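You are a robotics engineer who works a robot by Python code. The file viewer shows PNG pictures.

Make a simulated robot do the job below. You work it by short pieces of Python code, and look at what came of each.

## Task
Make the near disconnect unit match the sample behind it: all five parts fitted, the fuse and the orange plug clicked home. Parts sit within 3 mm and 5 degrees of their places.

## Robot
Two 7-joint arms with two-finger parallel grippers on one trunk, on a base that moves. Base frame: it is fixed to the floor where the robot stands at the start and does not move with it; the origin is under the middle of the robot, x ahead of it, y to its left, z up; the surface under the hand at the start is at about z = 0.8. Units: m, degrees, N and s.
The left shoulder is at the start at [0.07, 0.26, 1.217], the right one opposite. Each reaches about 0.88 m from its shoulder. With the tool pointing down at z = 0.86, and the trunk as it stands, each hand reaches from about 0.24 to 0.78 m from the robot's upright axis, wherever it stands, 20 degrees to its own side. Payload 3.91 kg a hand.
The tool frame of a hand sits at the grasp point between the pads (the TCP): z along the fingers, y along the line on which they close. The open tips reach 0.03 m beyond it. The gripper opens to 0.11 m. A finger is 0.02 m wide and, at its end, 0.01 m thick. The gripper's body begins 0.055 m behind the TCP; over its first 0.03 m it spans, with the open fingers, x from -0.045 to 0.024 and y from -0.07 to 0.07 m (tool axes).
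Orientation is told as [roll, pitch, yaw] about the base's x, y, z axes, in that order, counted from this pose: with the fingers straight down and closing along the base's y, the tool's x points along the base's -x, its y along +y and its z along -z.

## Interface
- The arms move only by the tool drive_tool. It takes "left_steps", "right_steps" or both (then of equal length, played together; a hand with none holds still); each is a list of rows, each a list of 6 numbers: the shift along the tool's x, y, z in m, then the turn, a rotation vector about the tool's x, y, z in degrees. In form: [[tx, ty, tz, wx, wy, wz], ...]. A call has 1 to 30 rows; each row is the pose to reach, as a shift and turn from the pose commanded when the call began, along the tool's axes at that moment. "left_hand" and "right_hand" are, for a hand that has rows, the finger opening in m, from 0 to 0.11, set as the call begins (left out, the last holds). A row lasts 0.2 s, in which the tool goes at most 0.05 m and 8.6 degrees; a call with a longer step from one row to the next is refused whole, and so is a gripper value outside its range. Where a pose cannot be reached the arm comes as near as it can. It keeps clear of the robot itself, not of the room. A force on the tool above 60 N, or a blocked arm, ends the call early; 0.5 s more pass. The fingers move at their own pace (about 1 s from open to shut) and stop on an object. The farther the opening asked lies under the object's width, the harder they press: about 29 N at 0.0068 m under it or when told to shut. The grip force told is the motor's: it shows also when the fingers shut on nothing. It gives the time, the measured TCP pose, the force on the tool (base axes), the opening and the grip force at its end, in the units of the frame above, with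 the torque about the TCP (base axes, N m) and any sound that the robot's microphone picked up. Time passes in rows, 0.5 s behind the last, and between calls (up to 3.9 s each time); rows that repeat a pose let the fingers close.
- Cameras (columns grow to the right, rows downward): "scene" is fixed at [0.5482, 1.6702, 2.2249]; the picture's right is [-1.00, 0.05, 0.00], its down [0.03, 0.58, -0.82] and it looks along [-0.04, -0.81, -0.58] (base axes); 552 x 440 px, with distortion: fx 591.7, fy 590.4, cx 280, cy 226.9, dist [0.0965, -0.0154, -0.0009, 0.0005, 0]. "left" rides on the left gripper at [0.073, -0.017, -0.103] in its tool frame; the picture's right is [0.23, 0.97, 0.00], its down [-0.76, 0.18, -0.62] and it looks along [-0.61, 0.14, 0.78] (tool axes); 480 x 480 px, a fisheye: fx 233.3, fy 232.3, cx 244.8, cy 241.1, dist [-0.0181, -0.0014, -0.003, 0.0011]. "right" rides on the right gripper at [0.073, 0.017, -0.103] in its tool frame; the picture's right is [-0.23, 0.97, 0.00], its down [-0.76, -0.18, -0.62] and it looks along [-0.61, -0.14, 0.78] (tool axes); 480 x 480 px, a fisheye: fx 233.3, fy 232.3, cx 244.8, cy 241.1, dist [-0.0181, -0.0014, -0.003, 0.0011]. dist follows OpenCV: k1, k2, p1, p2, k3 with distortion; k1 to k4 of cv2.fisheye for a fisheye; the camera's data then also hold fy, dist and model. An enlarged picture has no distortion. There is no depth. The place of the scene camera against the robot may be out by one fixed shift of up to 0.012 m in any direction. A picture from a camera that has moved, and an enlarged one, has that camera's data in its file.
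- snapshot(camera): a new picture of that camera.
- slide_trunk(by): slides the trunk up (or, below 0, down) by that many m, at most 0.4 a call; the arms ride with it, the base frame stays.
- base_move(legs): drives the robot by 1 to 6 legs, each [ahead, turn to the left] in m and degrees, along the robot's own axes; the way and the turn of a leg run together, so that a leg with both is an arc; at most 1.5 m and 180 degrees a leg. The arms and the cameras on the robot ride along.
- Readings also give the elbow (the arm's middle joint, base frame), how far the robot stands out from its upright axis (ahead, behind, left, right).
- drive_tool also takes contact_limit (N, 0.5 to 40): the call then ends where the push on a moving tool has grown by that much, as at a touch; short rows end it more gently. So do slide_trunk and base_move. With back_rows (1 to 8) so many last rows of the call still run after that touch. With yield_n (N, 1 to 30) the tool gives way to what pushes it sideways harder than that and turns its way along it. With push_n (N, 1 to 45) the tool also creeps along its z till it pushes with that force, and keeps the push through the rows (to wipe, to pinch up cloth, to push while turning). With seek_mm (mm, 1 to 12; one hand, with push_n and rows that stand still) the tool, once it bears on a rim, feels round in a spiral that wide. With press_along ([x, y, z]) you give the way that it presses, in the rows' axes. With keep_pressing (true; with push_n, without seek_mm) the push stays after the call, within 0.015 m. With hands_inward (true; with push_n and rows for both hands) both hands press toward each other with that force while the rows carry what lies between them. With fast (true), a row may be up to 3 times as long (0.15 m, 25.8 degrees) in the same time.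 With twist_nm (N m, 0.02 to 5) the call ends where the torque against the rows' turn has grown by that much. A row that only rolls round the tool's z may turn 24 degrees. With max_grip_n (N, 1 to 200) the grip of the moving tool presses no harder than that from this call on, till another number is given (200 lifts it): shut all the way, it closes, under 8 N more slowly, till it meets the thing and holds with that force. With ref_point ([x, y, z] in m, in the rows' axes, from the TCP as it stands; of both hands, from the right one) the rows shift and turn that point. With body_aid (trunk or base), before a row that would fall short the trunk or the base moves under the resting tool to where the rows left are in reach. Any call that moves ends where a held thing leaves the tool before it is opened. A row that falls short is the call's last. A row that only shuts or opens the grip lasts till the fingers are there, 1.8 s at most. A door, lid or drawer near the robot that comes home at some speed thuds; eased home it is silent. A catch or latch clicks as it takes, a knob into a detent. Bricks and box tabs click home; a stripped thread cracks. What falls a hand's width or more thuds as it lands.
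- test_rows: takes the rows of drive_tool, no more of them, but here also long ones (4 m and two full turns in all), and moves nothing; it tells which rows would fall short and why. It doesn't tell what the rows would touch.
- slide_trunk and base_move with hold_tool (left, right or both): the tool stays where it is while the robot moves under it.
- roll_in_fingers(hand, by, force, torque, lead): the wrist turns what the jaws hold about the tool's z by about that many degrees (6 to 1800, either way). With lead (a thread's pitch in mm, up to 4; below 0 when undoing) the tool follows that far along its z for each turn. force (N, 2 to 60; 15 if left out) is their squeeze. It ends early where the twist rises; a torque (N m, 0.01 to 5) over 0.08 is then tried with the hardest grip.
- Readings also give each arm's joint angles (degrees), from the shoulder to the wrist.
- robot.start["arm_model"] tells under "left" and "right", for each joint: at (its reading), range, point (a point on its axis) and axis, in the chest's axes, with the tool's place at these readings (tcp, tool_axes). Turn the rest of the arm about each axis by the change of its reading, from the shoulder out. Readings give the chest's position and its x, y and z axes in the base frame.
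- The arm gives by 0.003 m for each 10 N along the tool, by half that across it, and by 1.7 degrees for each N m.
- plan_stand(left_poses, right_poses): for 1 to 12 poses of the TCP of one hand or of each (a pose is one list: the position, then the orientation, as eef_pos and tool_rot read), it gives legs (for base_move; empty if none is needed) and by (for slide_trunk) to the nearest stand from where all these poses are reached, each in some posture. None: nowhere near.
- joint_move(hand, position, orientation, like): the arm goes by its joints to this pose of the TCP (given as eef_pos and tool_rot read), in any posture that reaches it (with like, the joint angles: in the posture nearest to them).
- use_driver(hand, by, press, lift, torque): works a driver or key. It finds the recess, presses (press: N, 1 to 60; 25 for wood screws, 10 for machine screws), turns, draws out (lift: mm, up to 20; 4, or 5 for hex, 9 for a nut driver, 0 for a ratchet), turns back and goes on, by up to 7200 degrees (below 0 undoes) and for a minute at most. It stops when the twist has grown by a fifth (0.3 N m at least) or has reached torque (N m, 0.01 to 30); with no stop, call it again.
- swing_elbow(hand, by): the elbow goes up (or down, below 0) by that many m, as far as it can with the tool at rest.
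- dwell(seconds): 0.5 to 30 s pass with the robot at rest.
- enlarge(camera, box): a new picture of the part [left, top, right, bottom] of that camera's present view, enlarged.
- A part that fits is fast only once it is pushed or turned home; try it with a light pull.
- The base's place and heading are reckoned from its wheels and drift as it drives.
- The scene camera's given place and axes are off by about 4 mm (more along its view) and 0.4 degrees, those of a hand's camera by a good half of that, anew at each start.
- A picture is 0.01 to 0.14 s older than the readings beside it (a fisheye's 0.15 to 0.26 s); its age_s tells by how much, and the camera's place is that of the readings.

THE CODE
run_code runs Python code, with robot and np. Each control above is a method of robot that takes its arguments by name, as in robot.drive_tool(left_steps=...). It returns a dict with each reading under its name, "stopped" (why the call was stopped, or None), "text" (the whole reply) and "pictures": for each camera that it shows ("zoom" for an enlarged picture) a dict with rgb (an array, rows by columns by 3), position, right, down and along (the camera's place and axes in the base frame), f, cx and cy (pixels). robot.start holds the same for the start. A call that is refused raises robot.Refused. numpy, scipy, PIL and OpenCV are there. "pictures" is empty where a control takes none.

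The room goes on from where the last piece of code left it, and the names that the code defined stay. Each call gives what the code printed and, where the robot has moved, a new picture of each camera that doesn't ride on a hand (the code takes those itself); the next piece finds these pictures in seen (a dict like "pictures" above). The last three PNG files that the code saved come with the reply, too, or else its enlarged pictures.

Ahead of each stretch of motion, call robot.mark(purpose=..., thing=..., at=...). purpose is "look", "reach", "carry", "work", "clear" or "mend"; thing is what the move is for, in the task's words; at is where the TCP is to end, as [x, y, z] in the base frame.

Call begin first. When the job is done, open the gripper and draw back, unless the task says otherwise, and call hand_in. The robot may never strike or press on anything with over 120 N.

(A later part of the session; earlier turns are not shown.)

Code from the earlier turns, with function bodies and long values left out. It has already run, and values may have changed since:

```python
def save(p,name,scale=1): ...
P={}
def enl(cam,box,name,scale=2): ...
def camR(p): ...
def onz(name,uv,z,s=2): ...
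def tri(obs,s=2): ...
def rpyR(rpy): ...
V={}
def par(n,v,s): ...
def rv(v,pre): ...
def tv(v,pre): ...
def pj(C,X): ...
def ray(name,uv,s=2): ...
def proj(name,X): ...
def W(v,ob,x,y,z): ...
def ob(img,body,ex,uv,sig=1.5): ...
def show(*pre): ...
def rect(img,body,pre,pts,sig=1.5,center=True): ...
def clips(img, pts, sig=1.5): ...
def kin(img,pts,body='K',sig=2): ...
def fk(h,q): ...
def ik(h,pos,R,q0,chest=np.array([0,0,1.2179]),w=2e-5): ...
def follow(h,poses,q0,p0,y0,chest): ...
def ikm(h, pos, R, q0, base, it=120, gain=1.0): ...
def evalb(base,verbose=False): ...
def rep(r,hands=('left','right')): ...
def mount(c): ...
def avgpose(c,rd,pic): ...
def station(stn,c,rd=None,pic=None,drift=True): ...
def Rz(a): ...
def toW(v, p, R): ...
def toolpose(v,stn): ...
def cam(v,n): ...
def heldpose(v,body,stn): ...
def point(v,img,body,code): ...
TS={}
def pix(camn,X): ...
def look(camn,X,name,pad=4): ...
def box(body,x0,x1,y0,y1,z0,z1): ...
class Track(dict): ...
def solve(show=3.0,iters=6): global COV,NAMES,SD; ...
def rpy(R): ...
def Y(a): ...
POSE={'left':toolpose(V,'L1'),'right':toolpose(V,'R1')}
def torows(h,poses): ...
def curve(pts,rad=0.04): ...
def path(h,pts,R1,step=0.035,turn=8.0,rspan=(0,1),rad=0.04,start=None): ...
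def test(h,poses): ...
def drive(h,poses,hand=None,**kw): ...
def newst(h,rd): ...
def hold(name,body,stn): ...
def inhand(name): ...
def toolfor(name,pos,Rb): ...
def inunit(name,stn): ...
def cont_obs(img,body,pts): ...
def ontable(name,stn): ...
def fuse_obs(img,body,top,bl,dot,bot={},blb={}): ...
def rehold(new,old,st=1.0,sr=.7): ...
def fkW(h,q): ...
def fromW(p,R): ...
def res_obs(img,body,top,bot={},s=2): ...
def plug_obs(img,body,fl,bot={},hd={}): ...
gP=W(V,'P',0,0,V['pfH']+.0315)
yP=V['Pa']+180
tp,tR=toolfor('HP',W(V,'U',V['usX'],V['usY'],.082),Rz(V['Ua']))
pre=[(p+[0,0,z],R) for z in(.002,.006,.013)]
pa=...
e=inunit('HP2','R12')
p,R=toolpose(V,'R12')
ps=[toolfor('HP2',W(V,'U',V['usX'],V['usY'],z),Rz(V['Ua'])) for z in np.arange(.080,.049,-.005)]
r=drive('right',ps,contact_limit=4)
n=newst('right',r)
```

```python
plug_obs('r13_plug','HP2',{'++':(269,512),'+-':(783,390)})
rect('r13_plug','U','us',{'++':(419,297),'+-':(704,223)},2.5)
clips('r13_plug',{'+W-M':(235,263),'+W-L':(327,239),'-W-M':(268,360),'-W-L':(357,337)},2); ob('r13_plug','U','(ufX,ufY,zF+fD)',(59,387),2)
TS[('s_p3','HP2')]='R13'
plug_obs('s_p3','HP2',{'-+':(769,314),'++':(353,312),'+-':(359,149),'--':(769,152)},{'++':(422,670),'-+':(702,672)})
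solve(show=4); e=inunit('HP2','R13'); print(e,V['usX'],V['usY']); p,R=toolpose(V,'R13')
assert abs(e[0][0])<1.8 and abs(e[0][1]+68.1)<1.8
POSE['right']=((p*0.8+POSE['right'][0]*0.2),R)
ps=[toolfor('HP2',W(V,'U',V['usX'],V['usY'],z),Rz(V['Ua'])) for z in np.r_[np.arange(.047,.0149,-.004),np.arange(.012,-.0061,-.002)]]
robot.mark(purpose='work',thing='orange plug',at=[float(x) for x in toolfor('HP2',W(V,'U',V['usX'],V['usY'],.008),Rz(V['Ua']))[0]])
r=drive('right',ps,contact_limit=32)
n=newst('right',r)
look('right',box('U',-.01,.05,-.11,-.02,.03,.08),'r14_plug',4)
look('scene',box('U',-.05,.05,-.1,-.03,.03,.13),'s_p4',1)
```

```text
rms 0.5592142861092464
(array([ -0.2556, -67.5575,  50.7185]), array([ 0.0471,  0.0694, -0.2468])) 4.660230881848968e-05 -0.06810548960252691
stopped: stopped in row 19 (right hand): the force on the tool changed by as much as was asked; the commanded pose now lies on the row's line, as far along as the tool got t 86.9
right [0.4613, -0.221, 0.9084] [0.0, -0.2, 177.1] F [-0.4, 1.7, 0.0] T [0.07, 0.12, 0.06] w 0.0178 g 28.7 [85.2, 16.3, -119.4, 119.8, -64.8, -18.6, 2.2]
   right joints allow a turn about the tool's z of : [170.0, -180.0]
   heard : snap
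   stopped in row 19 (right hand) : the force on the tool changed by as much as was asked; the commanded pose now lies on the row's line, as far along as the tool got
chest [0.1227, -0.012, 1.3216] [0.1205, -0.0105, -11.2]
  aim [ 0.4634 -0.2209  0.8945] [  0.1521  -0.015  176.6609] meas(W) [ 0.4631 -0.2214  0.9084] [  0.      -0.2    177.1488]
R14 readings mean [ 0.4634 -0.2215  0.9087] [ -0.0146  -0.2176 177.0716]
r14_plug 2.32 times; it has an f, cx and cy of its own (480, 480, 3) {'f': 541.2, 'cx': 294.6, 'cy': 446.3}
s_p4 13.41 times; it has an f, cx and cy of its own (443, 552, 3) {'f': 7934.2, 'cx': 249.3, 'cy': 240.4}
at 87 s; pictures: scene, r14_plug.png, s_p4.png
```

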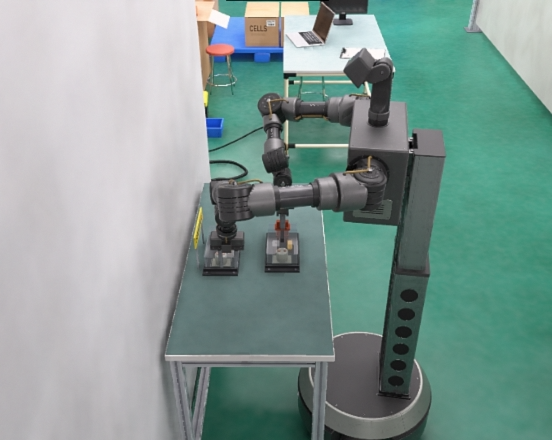

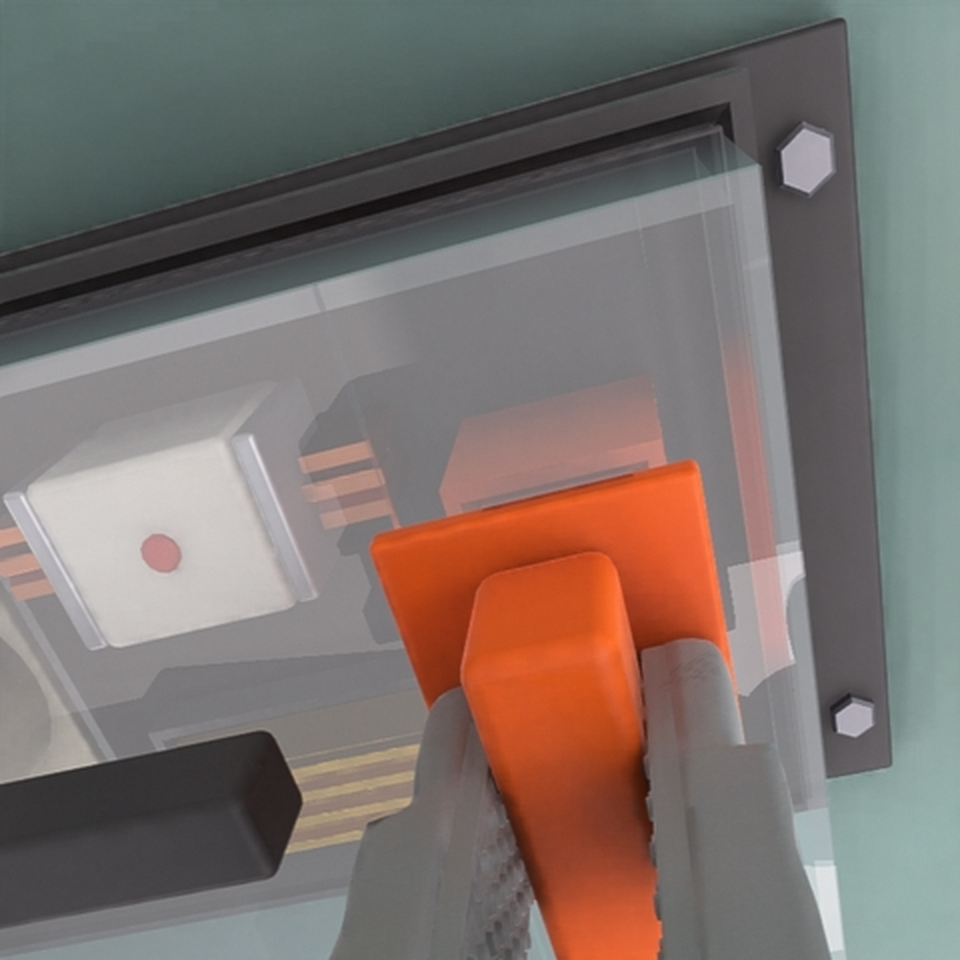

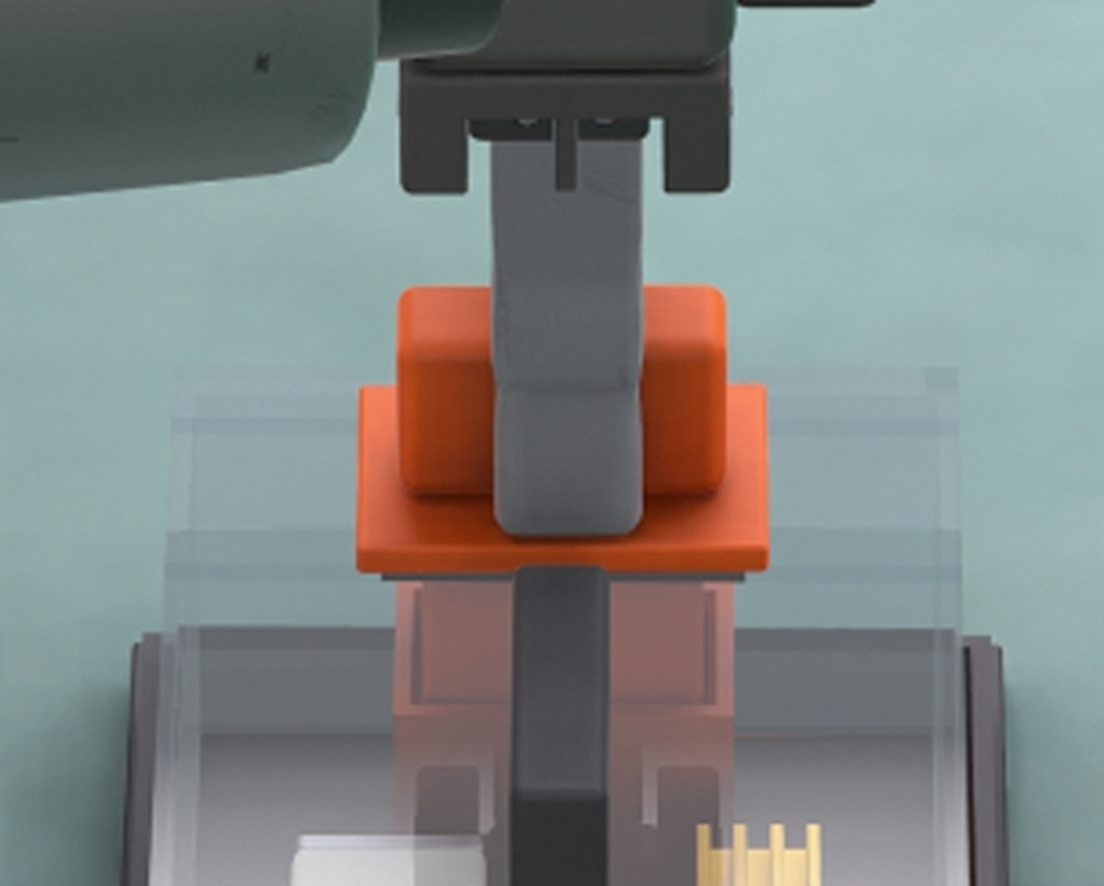

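```python
rehold('HP3','HP2',1,.7)
plug_obs('r14_plug','HP3',{'++':(369,549),'+-':(700,471)})
rect('r14_plug','U','us',{'++':(440,491),'+-':(661,437)},2.5); rect('r14_plug','U','ub',{'+-':(807,161),'--':(853,718)},2,False); ob('r14_plug','U','(ufX,ufY,zF+fD)',(159,554),2)
TS[('s_p4','HP3')]='R14'; plug_obs('s_p4','HP3',{'-+':(769,548),'++':(357,550),'+-':(360,386),'--':(767,384)})
solve(show=4); print(inunit('HP3','R14'),V['zP'])
p,R=POSE['right']
robot.mark(purpose='work',thing='orange plug',at=[float(x) for x in p+[0,0,.001]])
r=drive('right',[(p+[0,0,z],R) for z in(.001,.002,.0028)])
```

```text
rms 0.5579815716254248
(array([ -0.1851, -68.23  ,   8.3371]), array([0.1642, 0.2094, 0.3781])) 0.007887702553529687
stopped: None t 87.5
right [0.4612, -0.2208, 0.9084] [0.1, -0.1, 177.1] F [-1.9, -0.4, -6.1] T [-0.12, 0.03, -0.01] w 0.0178 g 28.5 [85.3, 16.0, -119.4, 120.1, -65.1, -18.8, 2.8]
   right joints allow a turn about the tool's z of : [170.0, -180.0]
chest [0.1248, -0.0134, 1.3211] [0.1205, -0.0105, -11.2]
  aim [ 0.4631 -0.2214  0.9112] [  0.      -0.2    177.1488] meas(W) [ 0.463  -0.2212  0.9084] [  0.1   -0.1  177.15]
at 88 s; pictures: scene
```

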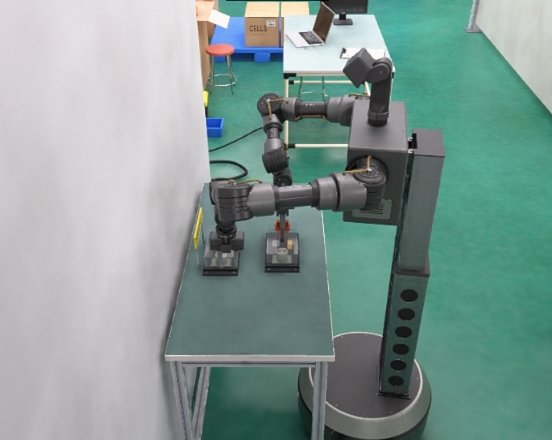

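```python
p,R=POSE['right']; park=np.array([.50,-.36,1.03])
robot.mark(purpose='clear',thing='orange plug',at=[float(x) for x in park])
r=drive('right',[(p-[0,0,.002],R)]*3,hand=0.036)
assert r['right_grip_width']>.03
r=drive('right',path('right',[p+[0,0,.10],park],R,step=.03,rad=.05))
n=newst('right',r)
look('right',box('U',-.06,.06,-.11,.11,.0,.10),'r15_unit',0)
look('scene',box('U',-.065,.30,-.12,.12,.0,.11),'s_final',1)
look('scene',box('U',-.065,.065,-.12,.12,.0,.11),'s_final2',1)
f=lambda e:W(V,'U',*eval(e,{},V))
print(proj('s_final2',[f(e) for e in('(ucX+cS,ucY,zC+cSH)','(ucX-cS,ucY,zC+cSH)','(ufX,ufY,zF+fD)','(ueX-ebW,ueY-ebL,zE+ebH)','(usX-pfW,usY-pfL,zP+pfH)','(usX+pfW,usY-pfL,zP+pfH)','(ktW,ktL,zK+ktH)','(-ktW,ktL,zK+ktH)')]))
```

```text
stopped: None t 88.2
right [0.4607, -0.2185, 0.909] [0.2, -0.1, 177.0] F [-0.7, 0.3, 0.6] T [-0.02, -0.01, -0.01] w 0.0357 g 0.1 [85.2, 15.9, -119.4, 120.0, -65.1, -18.8, 2.9]
   left_mean force : [0.27, -0.3, 0.47]
   right_mean force : [0.25, 0.13, 0.23]
   right joints allow a turn about the tool's z of : [170.0, -180.0]
chest [0.1232, -0.0129, 1.3222] [0.1205, -0.0105, -11.2]
  aim [ 0.4631 -0.2214  0.9092] [  0.      -0.2    177.1488] meas(W) [ 0.4625 -0.2189  0.909 ] [  0.2   -0.1  177.05]
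stopped: None t 90.7
right [0.4972, -0.3604, 1.0293] [0.1, -0.2, 177.0] F [0.3, 0.0, 0.0] T [0.02, 0.0, 0.02] w 0.0357 g 0.1 [102.3, 39.5, -115.8, 123.5, -70.0, -1.7, -16.7]
   right joints allow a turn about the tool's z of : [190.0, -150.0]
chest [0.1239, -0.0118, 1.326] [0.1205, -0.0105, -11.2]
  aim [ 0.5  -0.36  1.03] [  0.      -0.2    177.1488] meas(W) [ 0.4992 -0.3607  1.0293] [  0.1   -0.2  177.05]
R15 readings mean [ 0.4988 -0.3602  1.0289] [  0.0837  -0.2178 177.0307]
r15_unit 1.81 times; it has an f, cx and cy of its own (480, 480, 3) {'f': 421.9, 'cx': 558.5, 'cy': 346.3}
s_final 5.42 times; it has an f, cx and cy of its own (443, 552, 3) {'f': 3207.1, 'cx': 443.7, 'cy': 139.3}
s_final2 7.13 times; it has an f, cx and cy of its own (443, 552, 3) {'f': 4221.2, 'cx': 265.2, 'cy': 113.4}
[[519.8431 557.1873]
 [603.377  557.5211]
 [471.7071 454.113 ]
 [702.5807 409.4589]
 [673.0856 178.0601]
 [458.7547 177.3074]
 [336.5482 610.488 ]
 [784.8958 612.3107]]
at 91 s; pictures: scene, r15_unit.png, s_final.png, s_final2.png
```

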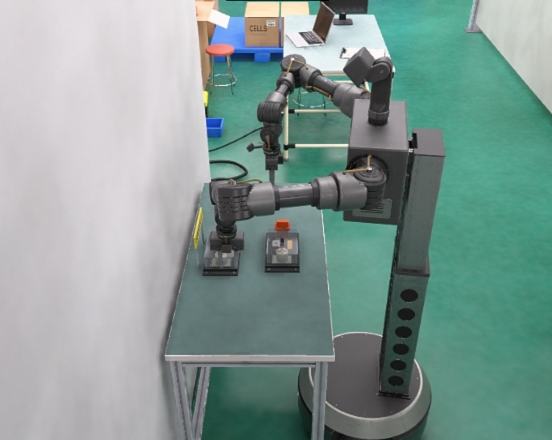

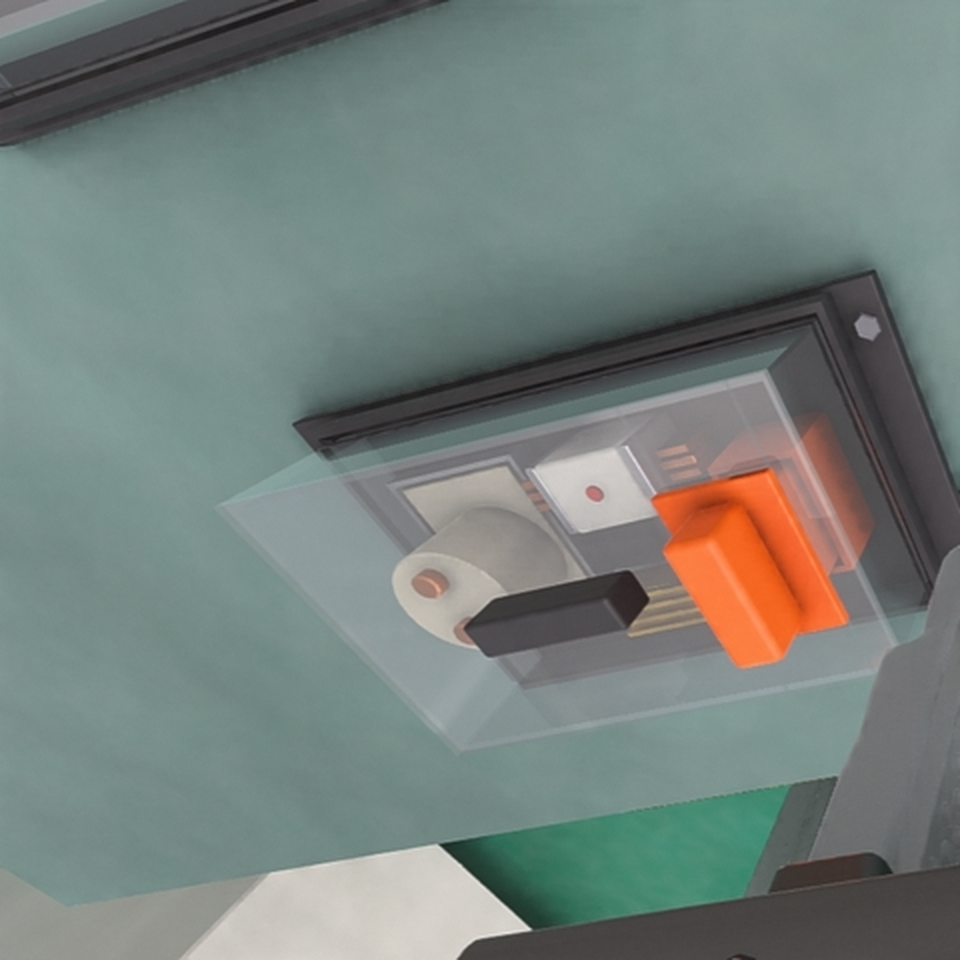

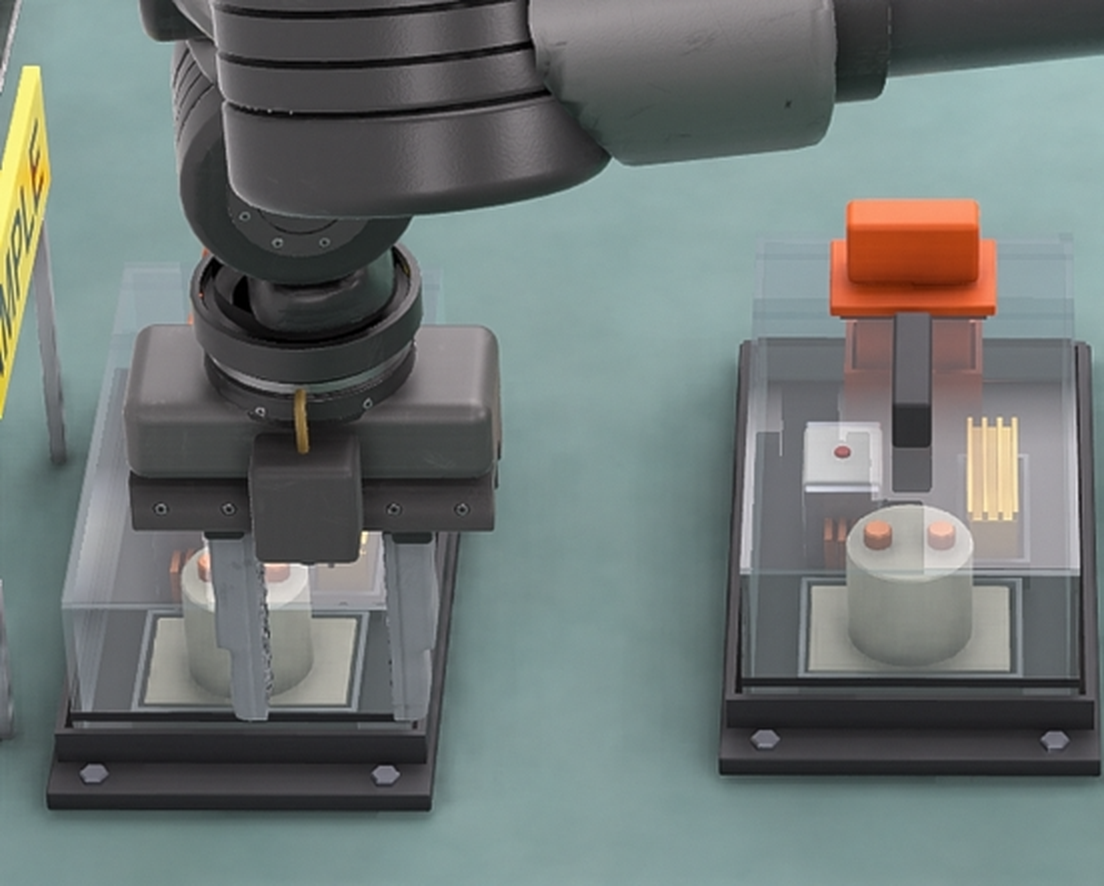

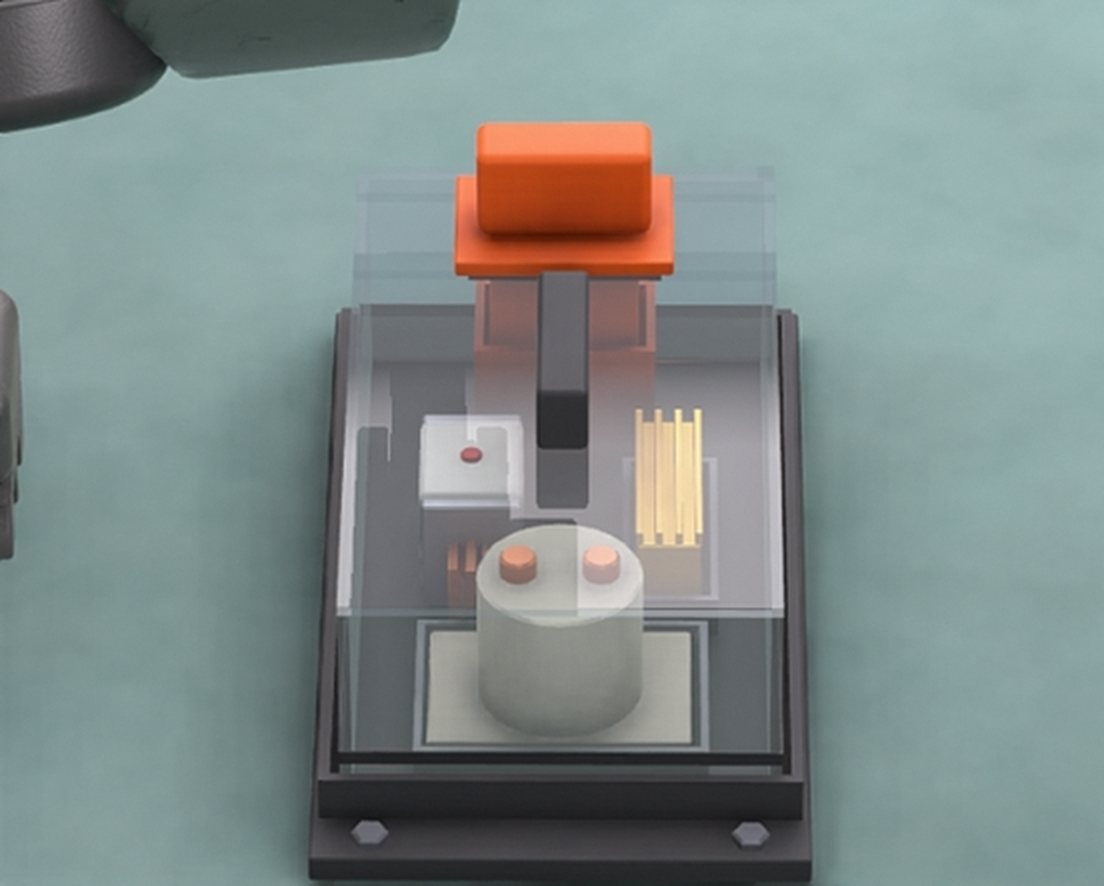

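Request:
hand_in()

```text
Handed in.
```

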